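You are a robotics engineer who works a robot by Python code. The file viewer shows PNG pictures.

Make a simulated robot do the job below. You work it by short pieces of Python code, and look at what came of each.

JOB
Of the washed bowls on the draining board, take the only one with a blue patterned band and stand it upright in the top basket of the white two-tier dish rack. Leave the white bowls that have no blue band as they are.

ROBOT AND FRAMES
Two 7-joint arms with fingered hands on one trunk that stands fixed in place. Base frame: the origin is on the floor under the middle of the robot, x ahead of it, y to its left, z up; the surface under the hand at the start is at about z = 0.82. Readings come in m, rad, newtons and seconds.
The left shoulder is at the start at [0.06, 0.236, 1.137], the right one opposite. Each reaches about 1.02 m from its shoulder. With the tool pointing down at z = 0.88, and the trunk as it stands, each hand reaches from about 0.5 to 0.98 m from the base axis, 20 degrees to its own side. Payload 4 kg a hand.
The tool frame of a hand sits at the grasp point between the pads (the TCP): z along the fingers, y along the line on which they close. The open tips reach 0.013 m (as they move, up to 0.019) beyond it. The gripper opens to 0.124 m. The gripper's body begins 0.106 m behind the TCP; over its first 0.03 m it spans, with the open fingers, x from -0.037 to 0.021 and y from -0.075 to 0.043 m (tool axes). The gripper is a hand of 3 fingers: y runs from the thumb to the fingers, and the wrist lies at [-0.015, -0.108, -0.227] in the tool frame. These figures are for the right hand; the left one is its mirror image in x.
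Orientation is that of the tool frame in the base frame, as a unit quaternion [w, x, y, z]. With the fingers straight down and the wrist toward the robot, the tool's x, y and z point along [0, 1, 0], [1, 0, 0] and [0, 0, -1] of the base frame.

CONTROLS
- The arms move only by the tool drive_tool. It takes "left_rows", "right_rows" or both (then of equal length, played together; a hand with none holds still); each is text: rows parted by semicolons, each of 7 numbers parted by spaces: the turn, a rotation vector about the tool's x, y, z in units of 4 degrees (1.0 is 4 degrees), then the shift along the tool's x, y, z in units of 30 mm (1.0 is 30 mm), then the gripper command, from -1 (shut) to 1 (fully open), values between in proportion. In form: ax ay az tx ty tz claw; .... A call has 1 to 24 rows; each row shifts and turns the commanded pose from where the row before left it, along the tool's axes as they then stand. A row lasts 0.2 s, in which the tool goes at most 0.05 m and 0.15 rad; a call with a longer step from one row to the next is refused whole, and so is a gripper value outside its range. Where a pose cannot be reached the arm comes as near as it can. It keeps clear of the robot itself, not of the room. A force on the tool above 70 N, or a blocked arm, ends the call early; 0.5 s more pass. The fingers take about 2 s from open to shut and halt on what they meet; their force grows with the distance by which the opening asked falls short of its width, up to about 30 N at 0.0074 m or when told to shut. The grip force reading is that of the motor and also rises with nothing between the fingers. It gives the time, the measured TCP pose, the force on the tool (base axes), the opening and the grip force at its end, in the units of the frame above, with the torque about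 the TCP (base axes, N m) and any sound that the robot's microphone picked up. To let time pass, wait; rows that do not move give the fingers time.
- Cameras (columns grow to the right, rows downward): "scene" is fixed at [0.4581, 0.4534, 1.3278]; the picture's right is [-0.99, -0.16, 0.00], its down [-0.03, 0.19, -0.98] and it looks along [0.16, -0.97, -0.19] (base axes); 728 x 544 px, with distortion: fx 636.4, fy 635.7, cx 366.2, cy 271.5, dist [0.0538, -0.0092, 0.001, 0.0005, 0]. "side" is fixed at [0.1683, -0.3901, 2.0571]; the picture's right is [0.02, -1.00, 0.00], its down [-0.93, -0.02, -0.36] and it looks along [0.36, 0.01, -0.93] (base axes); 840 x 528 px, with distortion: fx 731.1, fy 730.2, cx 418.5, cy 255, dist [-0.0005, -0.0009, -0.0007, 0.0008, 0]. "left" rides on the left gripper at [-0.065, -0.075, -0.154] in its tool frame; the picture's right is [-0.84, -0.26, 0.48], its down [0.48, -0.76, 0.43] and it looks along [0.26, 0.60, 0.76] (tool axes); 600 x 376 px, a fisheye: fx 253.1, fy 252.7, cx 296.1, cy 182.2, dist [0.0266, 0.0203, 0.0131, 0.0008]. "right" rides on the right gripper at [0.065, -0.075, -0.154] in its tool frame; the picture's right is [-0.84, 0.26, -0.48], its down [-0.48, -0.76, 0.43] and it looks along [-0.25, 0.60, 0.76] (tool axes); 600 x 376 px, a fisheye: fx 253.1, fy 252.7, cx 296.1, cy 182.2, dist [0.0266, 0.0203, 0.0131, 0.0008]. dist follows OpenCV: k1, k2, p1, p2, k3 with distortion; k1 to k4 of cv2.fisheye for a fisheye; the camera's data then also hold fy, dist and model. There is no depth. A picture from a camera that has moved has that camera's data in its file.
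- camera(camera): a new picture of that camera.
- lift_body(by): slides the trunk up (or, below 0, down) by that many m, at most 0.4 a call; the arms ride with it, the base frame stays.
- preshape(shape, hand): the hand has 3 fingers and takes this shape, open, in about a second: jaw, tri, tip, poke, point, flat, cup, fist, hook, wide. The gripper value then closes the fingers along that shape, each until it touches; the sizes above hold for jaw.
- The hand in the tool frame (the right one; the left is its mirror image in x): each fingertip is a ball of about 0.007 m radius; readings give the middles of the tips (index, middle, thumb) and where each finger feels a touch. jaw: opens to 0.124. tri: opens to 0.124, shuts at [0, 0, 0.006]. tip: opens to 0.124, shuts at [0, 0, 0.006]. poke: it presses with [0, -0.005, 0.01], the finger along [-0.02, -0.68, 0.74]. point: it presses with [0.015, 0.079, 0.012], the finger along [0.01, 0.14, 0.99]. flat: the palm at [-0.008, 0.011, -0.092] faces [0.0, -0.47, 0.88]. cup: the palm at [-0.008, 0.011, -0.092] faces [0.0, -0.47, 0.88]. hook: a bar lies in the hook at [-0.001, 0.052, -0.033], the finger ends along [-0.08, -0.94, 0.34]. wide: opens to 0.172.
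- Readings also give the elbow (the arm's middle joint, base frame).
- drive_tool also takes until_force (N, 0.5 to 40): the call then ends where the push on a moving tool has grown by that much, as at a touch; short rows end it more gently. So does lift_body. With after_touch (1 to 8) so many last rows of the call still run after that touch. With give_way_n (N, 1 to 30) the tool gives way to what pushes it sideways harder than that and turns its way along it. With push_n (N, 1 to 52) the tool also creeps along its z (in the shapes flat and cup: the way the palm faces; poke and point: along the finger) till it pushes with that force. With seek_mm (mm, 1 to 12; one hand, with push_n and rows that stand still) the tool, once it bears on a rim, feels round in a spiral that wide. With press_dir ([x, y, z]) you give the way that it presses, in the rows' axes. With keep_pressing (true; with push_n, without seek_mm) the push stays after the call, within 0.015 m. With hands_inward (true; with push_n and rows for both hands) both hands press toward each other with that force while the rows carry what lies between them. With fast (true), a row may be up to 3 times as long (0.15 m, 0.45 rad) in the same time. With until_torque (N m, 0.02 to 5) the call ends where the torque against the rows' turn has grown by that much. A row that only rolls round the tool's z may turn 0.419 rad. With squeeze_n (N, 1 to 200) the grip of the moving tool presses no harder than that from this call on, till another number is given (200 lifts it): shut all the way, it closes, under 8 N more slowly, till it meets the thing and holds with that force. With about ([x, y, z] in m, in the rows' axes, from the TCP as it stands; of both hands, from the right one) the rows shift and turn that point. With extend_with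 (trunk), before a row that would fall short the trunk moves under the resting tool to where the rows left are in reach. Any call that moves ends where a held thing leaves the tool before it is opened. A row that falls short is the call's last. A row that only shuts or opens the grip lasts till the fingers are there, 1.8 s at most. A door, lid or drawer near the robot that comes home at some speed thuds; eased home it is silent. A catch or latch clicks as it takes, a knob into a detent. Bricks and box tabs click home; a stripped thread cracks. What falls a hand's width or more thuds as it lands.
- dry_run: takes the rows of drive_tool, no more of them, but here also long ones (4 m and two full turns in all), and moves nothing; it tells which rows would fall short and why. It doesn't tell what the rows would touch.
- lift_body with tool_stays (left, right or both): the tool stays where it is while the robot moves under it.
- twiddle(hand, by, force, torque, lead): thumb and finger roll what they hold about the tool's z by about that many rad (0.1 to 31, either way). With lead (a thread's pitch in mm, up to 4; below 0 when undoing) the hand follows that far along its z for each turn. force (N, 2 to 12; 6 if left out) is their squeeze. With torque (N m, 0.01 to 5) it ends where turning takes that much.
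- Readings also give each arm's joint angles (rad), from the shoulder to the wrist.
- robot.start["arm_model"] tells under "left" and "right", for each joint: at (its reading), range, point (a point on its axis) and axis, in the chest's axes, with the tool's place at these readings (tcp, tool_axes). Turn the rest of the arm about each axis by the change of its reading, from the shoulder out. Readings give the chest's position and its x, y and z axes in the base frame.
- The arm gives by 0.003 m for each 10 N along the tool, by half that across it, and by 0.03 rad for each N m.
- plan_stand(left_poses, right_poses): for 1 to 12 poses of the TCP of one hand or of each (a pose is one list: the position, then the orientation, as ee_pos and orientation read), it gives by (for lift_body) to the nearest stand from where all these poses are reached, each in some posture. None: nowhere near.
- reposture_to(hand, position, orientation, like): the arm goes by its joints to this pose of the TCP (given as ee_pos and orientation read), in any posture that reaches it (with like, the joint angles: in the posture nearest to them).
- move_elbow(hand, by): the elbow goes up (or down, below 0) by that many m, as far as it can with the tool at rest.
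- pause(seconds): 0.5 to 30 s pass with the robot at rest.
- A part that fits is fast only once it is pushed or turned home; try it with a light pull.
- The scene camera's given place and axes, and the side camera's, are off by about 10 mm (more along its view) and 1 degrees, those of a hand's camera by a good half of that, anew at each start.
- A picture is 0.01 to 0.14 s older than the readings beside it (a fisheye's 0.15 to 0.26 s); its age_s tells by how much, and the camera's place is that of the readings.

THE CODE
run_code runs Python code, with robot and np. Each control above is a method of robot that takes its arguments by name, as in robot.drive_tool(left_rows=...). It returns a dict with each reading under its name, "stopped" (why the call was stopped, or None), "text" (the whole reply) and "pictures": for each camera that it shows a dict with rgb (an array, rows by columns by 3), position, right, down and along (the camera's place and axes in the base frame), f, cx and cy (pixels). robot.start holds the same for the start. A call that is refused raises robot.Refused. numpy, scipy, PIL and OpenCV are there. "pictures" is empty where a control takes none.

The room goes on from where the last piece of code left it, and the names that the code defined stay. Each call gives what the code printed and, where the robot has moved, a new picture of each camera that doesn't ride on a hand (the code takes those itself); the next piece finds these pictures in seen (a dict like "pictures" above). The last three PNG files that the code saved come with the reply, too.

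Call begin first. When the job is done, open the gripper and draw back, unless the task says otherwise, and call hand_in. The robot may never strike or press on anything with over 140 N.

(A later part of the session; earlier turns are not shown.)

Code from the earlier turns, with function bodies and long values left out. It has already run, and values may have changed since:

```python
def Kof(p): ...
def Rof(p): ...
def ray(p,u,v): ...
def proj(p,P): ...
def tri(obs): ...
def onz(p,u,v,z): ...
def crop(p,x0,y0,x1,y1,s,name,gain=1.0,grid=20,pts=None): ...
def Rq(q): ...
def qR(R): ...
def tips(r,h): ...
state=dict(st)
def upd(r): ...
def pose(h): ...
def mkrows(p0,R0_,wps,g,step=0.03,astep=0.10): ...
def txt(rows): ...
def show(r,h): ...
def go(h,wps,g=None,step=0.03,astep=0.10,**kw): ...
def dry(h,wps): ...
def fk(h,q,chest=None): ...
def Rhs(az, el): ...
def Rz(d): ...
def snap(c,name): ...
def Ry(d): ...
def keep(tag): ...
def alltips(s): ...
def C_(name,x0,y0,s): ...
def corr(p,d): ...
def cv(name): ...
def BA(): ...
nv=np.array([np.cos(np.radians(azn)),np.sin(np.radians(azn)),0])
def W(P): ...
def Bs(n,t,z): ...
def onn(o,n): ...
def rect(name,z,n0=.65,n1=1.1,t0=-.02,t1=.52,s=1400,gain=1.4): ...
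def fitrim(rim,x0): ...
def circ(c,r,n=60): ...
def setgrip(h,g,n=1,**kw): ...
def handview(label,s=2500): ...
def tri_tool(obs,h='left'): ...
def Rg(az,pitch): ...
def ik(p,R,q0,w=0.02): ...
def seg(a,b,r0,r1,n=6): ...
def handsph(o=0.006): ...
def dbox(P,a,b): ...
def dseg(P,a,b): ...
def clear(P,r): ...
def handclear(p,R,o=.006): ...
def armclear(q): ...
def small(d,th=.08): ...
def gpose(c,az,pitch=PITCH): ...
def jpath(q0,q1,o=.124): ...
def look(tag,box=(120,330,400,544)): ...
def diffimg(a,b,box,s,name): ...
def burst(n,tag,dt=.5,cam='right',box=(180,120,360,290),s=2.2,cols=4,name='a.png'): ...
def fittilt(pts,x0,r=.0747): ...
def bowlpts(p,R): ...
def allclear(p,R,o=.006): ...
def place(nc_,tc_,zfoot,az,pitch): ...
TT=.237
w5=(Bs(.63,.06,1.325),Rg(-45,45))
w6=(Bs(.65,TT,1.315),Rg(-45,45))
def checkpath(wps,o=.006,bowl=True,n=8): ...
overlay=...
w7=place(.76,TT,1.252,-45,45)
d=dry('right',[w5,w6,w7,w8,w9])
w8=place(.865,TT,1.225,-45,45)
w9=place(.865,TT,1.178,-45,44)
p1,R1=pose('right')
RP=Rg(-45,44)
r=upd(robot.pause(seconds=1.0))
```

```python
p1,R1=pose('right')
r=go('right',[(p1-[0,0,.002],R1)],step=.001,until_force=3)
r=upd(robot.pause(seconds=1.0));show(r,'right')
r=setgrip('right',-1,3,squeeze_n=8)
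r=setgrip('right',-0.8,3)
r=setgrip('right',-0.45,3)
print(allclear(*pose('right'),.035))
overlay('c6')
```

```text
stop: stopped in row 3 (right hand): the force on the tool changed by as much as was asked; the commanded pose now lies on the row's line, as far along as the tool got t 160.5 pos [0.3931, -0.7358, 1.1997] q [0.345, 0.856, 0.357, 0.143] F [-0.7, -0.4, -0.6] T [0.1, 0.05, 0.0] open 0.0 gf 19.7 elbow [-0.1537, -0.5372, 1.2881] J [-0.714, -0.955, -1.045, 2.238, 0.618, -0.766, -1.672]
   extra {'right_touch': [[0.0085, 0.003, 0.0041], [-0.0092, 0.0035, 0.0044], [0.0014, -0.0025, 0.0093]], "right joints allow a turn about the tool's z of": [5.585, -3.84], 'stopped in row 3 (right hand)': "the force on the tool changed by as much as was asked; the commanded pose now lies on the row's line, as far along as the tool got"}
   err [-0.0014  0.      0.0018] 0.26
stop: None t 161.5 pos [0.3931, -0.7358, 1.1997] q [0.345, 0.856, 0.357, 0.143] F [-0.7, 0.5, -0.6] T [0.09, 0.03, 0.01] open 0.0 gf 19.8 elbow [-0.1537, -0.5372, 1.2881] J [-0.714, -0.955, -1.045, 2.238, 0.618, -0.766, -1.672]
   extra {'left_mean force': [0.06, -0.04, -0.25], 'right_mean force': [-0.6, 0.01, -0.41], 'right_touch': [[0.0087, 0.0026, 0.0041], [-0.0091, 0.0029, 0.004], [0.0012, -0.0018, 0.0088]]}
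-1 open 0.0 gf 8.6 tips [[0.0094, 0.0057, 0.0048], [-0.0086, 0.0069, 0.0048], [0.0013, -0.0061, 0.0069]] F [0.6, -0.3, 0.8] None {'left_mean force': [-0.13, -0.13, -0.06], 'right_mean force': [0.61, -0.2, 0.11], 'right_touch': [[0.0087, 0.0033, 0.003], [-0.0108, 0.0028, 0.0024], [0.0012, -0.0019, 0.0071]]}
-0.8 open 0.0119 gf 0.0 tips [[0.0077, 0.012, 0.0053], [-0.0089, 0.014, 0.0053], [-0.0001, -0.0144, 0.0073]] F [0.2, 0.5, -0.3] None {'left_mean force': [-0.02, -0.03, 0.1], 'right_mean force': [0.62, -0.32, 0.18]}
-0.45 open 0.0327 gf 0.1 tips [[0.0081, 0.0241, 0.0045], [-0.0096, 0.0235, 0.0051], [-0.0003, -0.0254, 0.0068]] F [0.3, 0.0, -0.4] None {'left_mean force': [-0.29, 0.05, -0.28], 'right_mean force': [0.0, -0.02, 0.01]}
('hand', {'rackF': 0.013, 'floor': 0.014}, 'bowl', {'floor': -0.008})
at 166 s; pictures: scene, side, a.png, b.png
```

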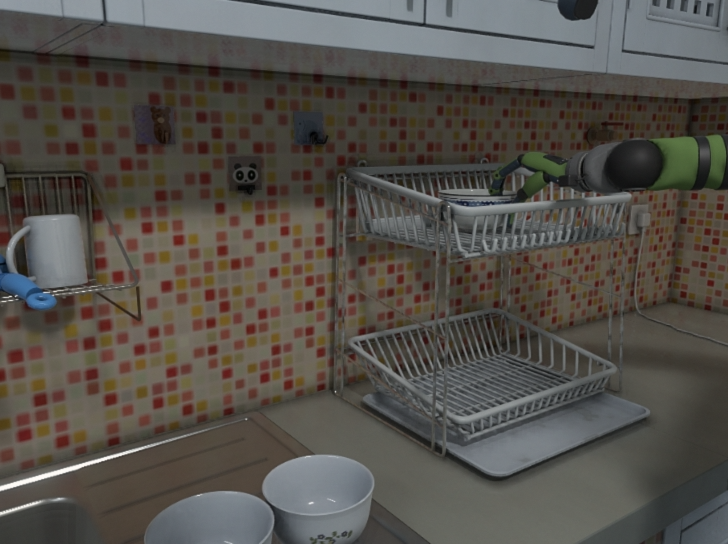

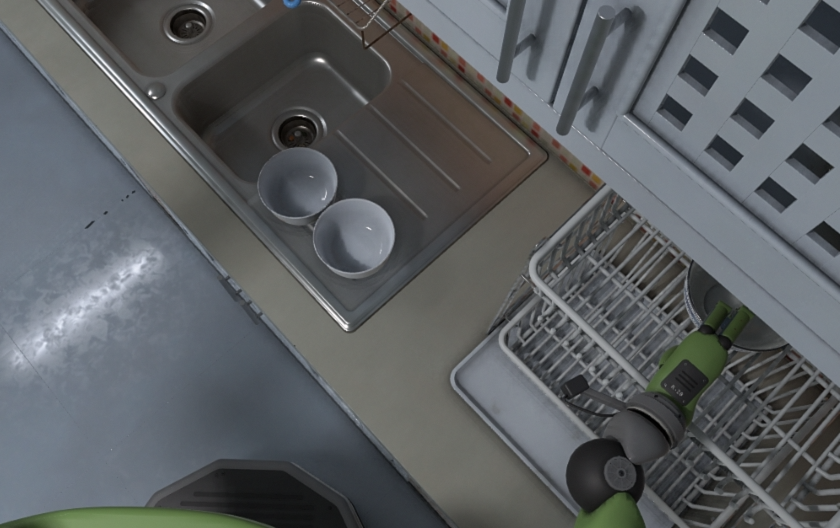

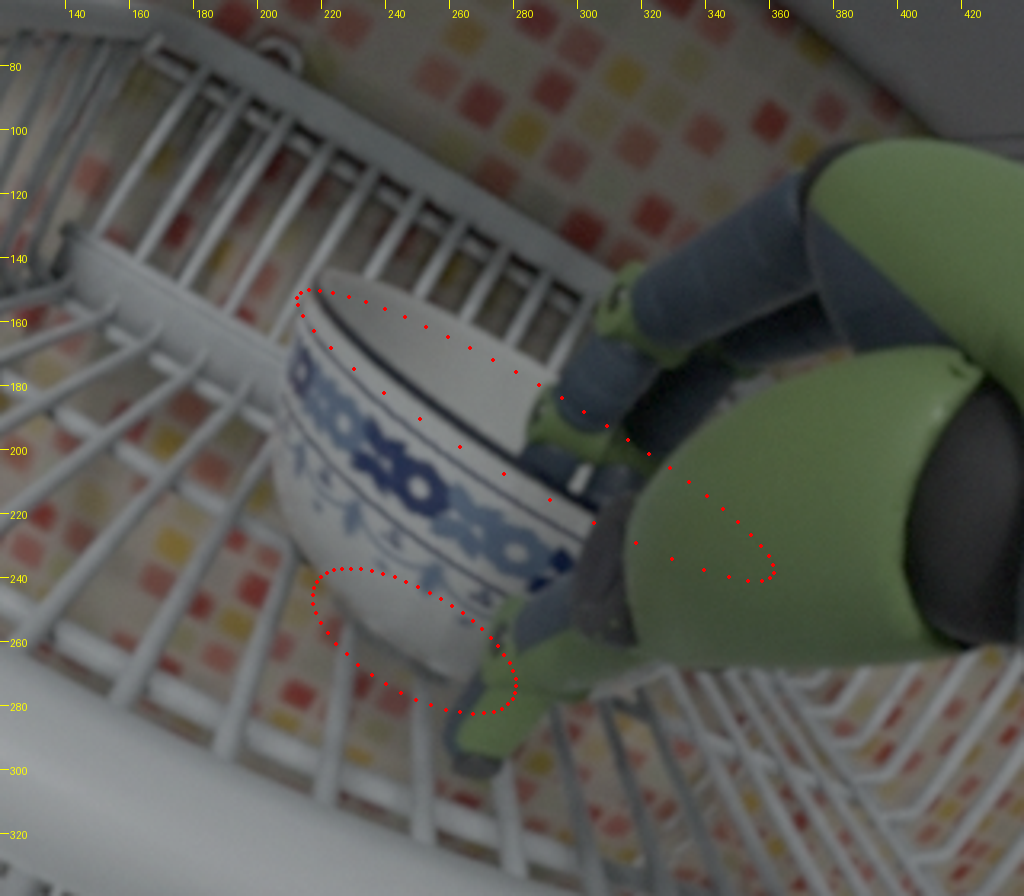

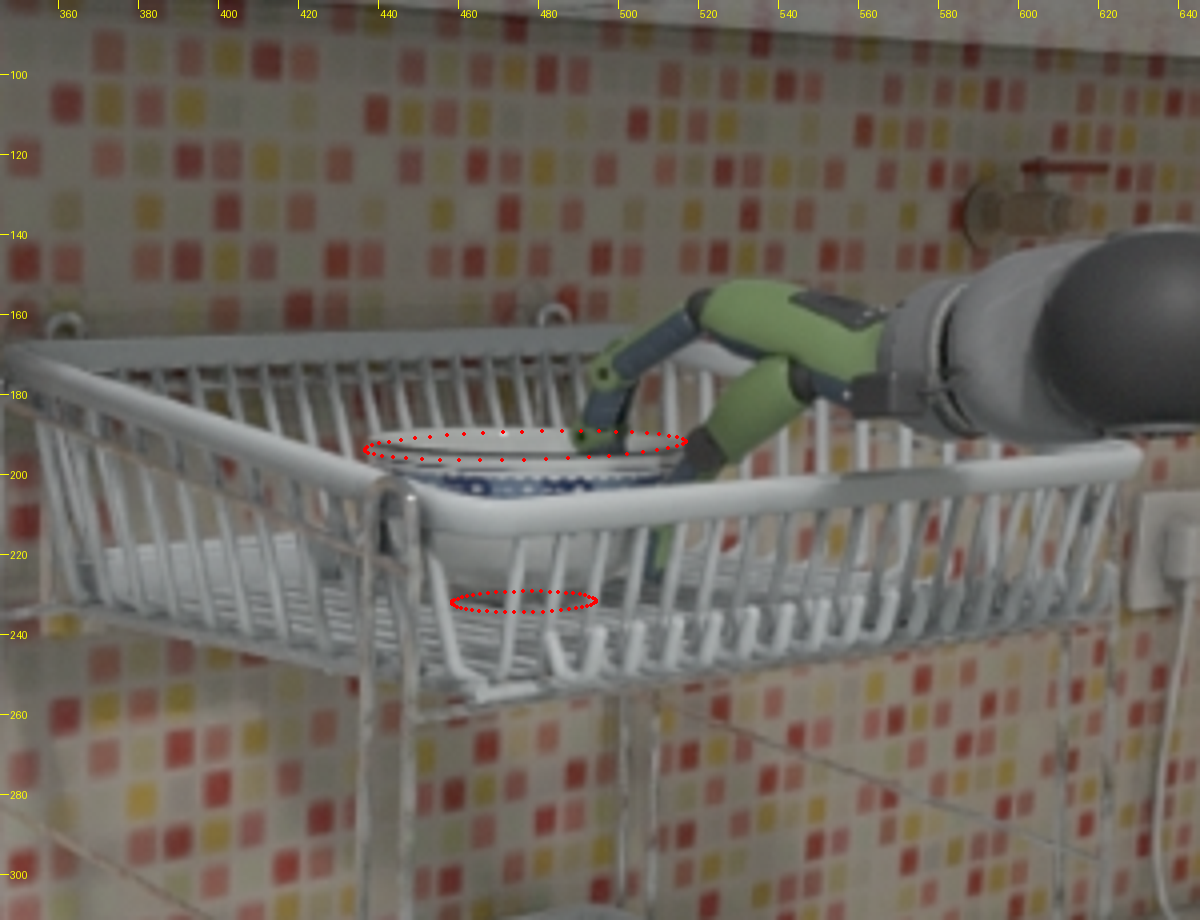

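```python
r=setgrip('right',-0.28,1)
p1,R1=pose('right')
x1=(p1+[0,0,.06]-.019*nv,R1);x2=(Bs(.76,.24,1.29),R1);x3=(Bs(.64,.24,1.30),Rg(-45,35))
checkpath([x1,x2,x3],o=.045,bowl=False,n=5)
d=dry('right',[x1,x2,x3])
if d['text'].startswith('every'):
    r=go('right',[x1],step=.006,until_force=3)
    if not r['stopped']: r=go('right',[x2,x3],step=.012,until_force=5)
p=snap('right','Rf');crop(p,0,0,600,376,2.2,'a.png',1.6,grid=40)
p=snap('scene','Sf');crop(p,330,130,650,290,4,'b.png',1.5)
```

```text
-0.28 open 0.0443 gf 0.1 tips [[0.0078, 0.0291, 0.0047], [-0.0086, 0.0287, 0.0051], [-0.0004, -0.0298, 0.0077]] F [0.3, -0.4, 0.8] None {'left_mean force': [0.17, 0.21, 0.15], 'right_mean force': [-0.08, 0.2, 0.46]}
0 [0.7816 0.239  1.2598] [-0.59 -0.88 -0.88  2.2   0.81 -0.71 -1.74] 0.0 {'h:rackF': 0.025, 'h:floor': 0.023}
1 [0.76 0.24 1.29] [-0.5  -0.87 -0.77  2.2   0.94 -0.7  -1.81] 0.0 {'h:cab': 0.041, 'h:rackF': 0.047}
2 [0.64 0.24 1.3 ] [-0.25 -0.99 -0.43  2.32  1.48 -0.8  -2.14] 0.0 {'h:cab': 0.045, 'h:rackF': 0.036}
every row is in reach
right fingertips at the last pose, as now bent (base frame): [[0.306, -0.636, 1.313], [0.293, -0.648, 1.313], [0.266, -0.608, 1.277]]
stop: None t 172.2 pos [0.3821, -0.723, 1.2593] q [0.347, 0.855, 0.357, 0.145] F [0.0, 0.2, -0.1] T [-0.03, 0.02, 0.0] open 0.0445 gf 0.1 elbow [-0.1647, -0.5016, 1.3296] J [-0.585, -0.871, -0.88, 2.204, 0.808, -0.709, -1.726]
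   extra {"right joints allow a turn about the tool's z of": [5.585, -2.967]}
   err [ 0.0009  0.     -0.0005] 0.11
stop: None t 179.7 pos [0.282, -0.6229, 1.3015] q [0.276, 0.882, 0.366, 0.114] F [-1.1, -0.7, -0.1] T [-0.02, 0.0, 0.02] open 0.0445 gf 0.0 elbow [-0.2395, -0.3927, 1.3486] J [-0.192, -0.97, -0.419, 2.316, 1.506, -0.75, -2.142]
   extra {"right joints allow a turn about the tool's z of": [6.109, -0.524]}
   err [0.0013 0.0003 0.0015] 0.28
at 181 s; pictures: scene, side, a.png, b.png
```

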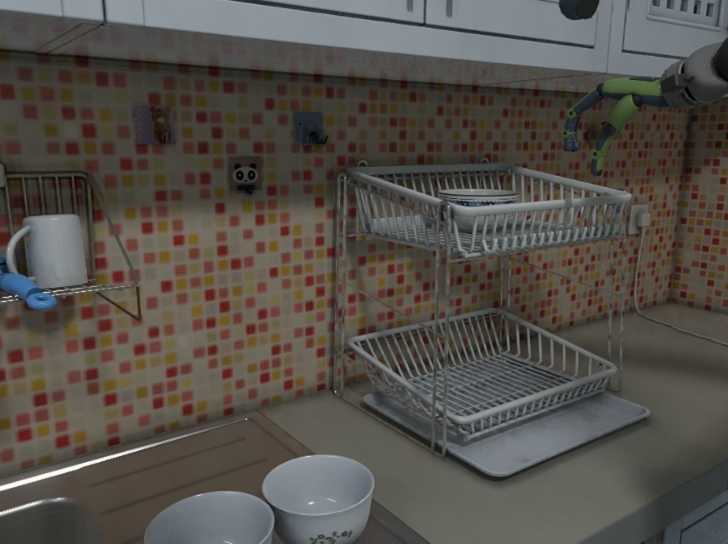

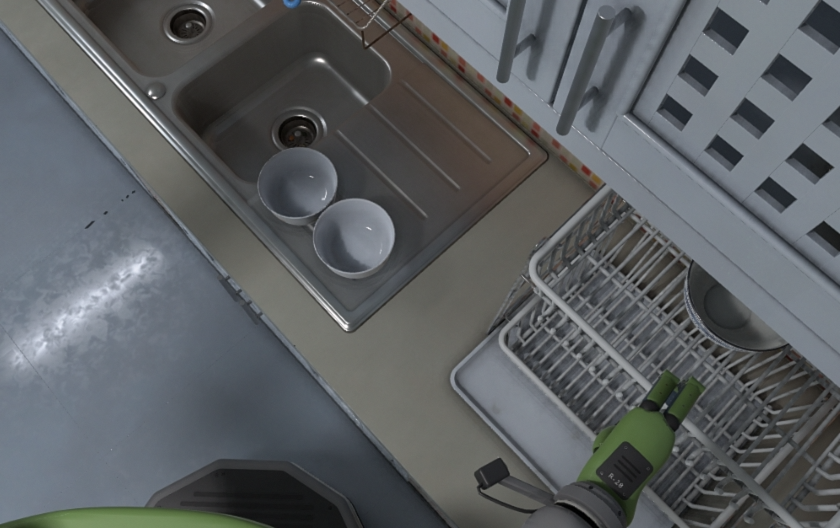

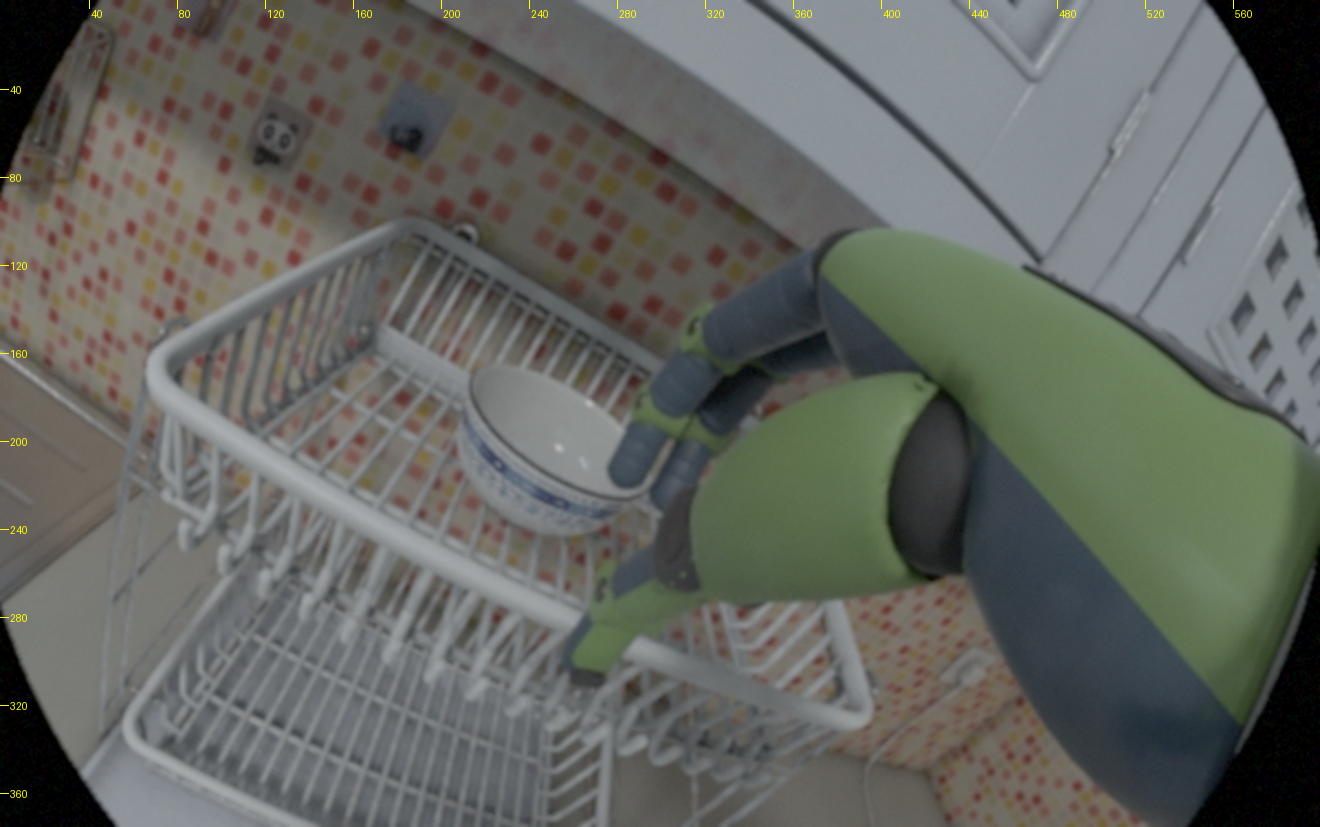

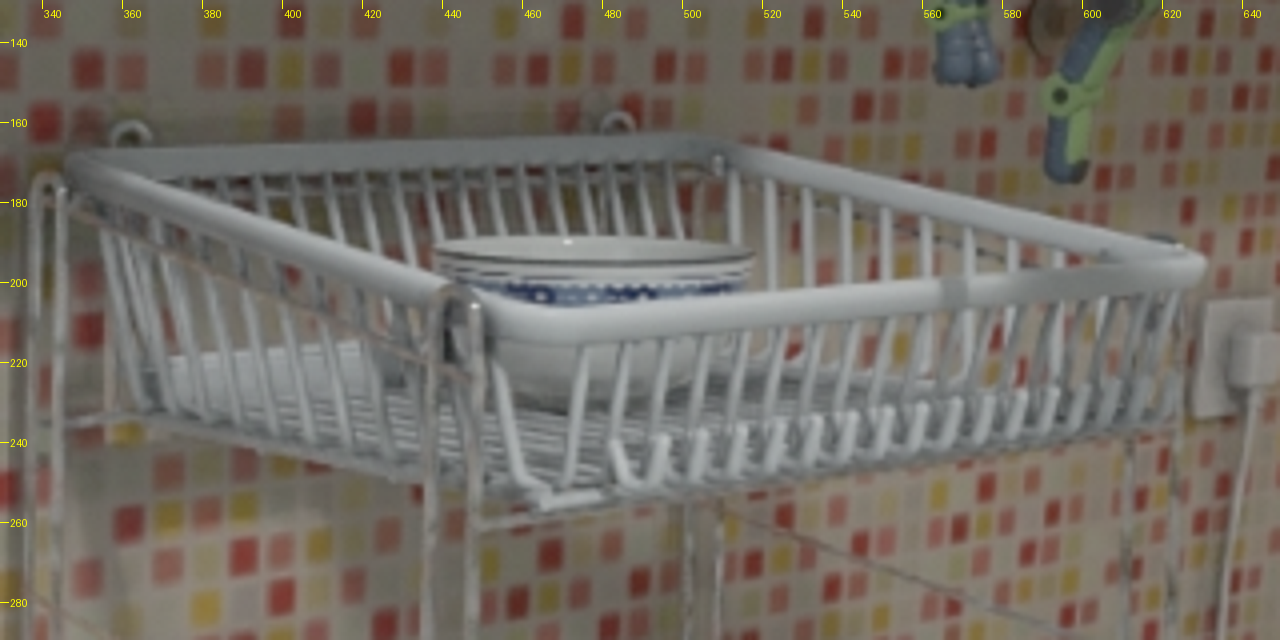

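```python
a_=C_('Sf',330,130,4);c_=C_('Rf',0,0,2.2)
pts=[a_(*x) for x in [(434,248),(500,238),(600,235),(700,241),(756,254),(700,262),(600,263),(500,260)]]+[c_(*x) for x in [(468,385),(490,364),(540,372),(590,401),(480,417),(515,455),(560,482),(610,497)]]
c2,a2=fittilt(pts,np.r_[Bs(.865,.24,1.228),0.01,0.01]);print(W(c2),'tilt',np.degrees(np.arccos(a2[2])).round(1))
x4=(Bs(.53,.08,1.35),Rg(-35,15))
checkpath([x4],o=.045,bowl=False,n=5)
d=dry('right',[x4])
if d['text'].startswith('every'):
    r=go('right',[x4],step=.02,astep=.06)
    r=setgrip('right',1.0,2,squeeze_n=200)
upd(robot.pause(seconds=4))
snap('scene','Sz');snap('side','Dz')
diffimg('0scene','Sz',(0,0,728,544),1.5,'a.png');diffimg('0side','Dz',(0,0,840,528),1.4,'b.png');diffimg('Sf','Sz',(330,130,650,290),3.5,'c.png')
```

```text
rms 0.001
[0.8672 0.2353 1.2273] tilt 0.3
0 [0.53 0.08 1.35] [-0.29 -0.75 -0.02  2.15  2.12 -1.19 -2.28] 0.0 {}
every row is in reach
right fingertips at the last pose, as now bent (base frame): [[0.345, -0.444, 1.353], [0.334, -0.457, 1.352], [0.294, -0.417, 1.334]]
stop: None t 185.3 pos [0.3135, -0.4312, 1.3499] q [0.117, 0.881, 0.454, 0.062] F [-0.5, 1.1, -0.5] T [0.01, 0.0, 0.01] open 0.0448 gf 0.1 elbow [-0.1797, -0.4041, 1.414] J [-0.258, -0.754, 0.005, 2.159, 2.131, -1.18, -2.278]
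   extra {"right joints allow a turn about the tool's z of": [2.618, -1.222]}
   err [-0.0032  0.0012 -0.0001] 0.53
1.0 open 0.1231 gf 0.0 tips [[0.0077, 0.0687, 0.0049], [-0.0087, 0.069, 0.0057], [-0.0004, -0.0692, 0.0019]] F [-0.1, -0.5, 0.3] None {'left_mean force': [-0.05, -0.07, 0.08], 'right_mean force': [-0.09, -0.17, 0.01]}
at 191 s; pictures: scene, side, a.png, b.png, c.png
```

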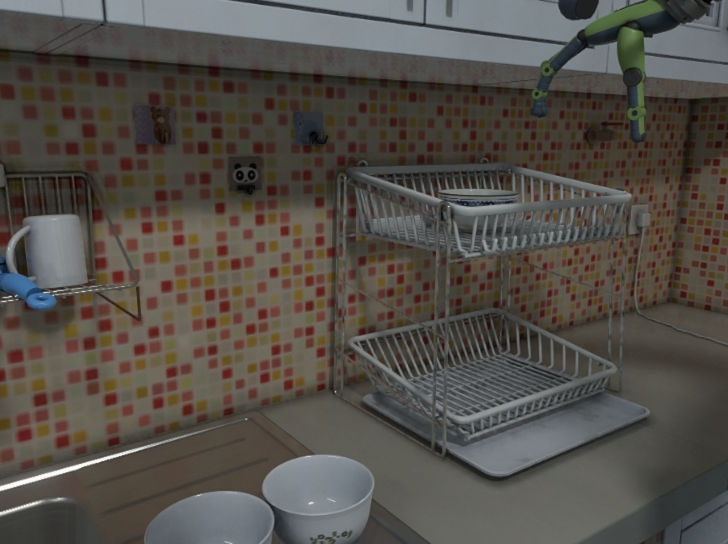

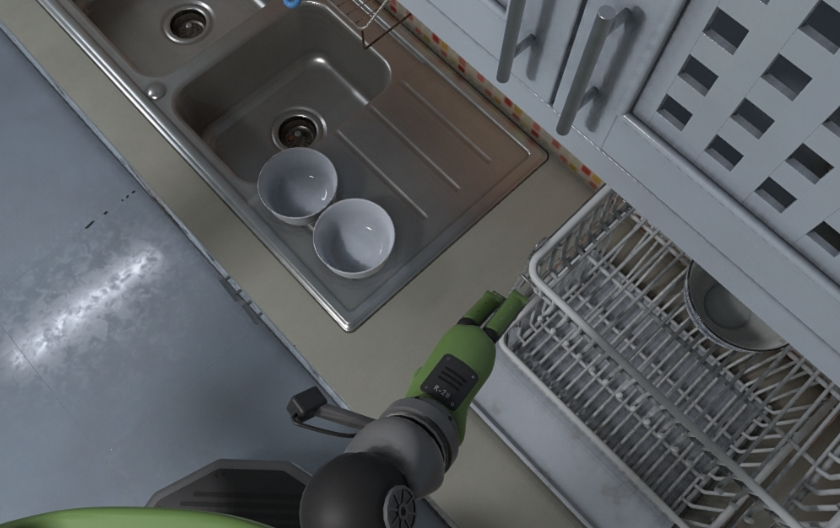

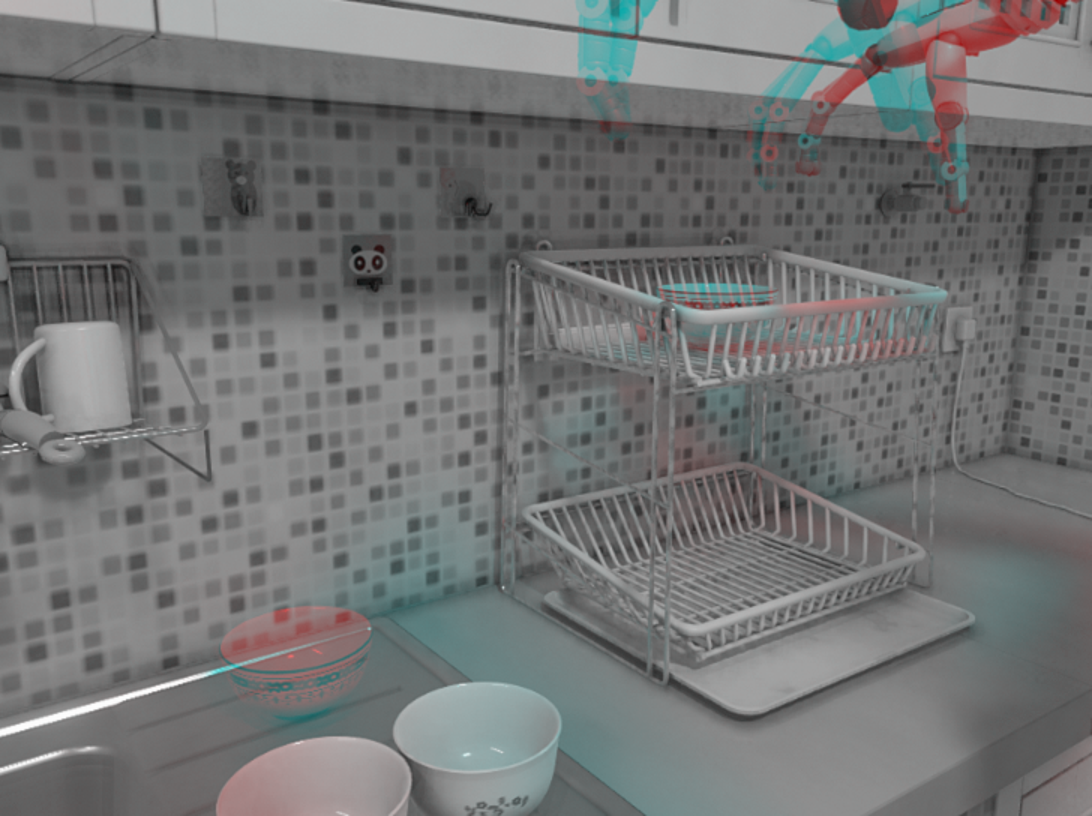

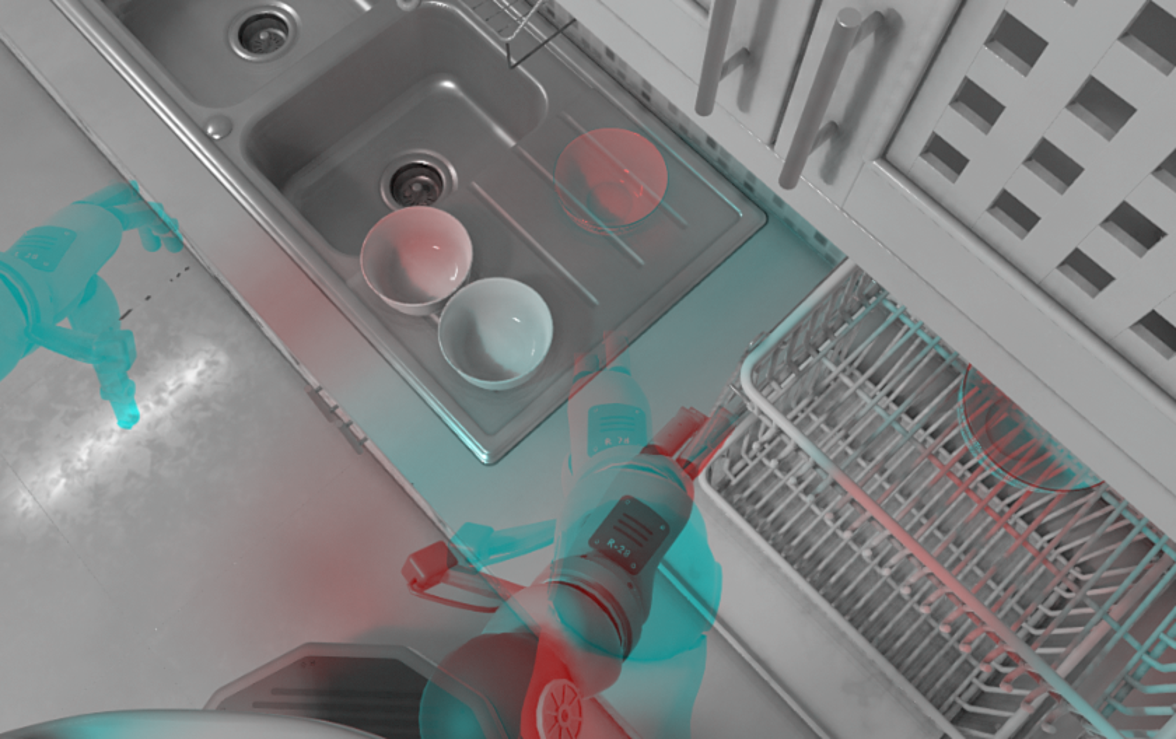

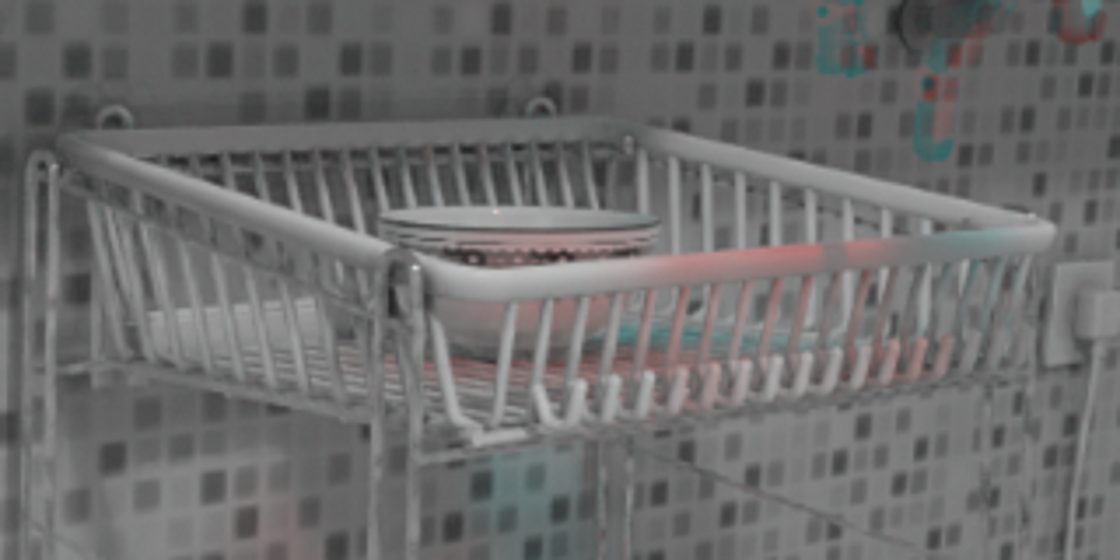

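Request:
hand_in()

```text
Handed in.
```

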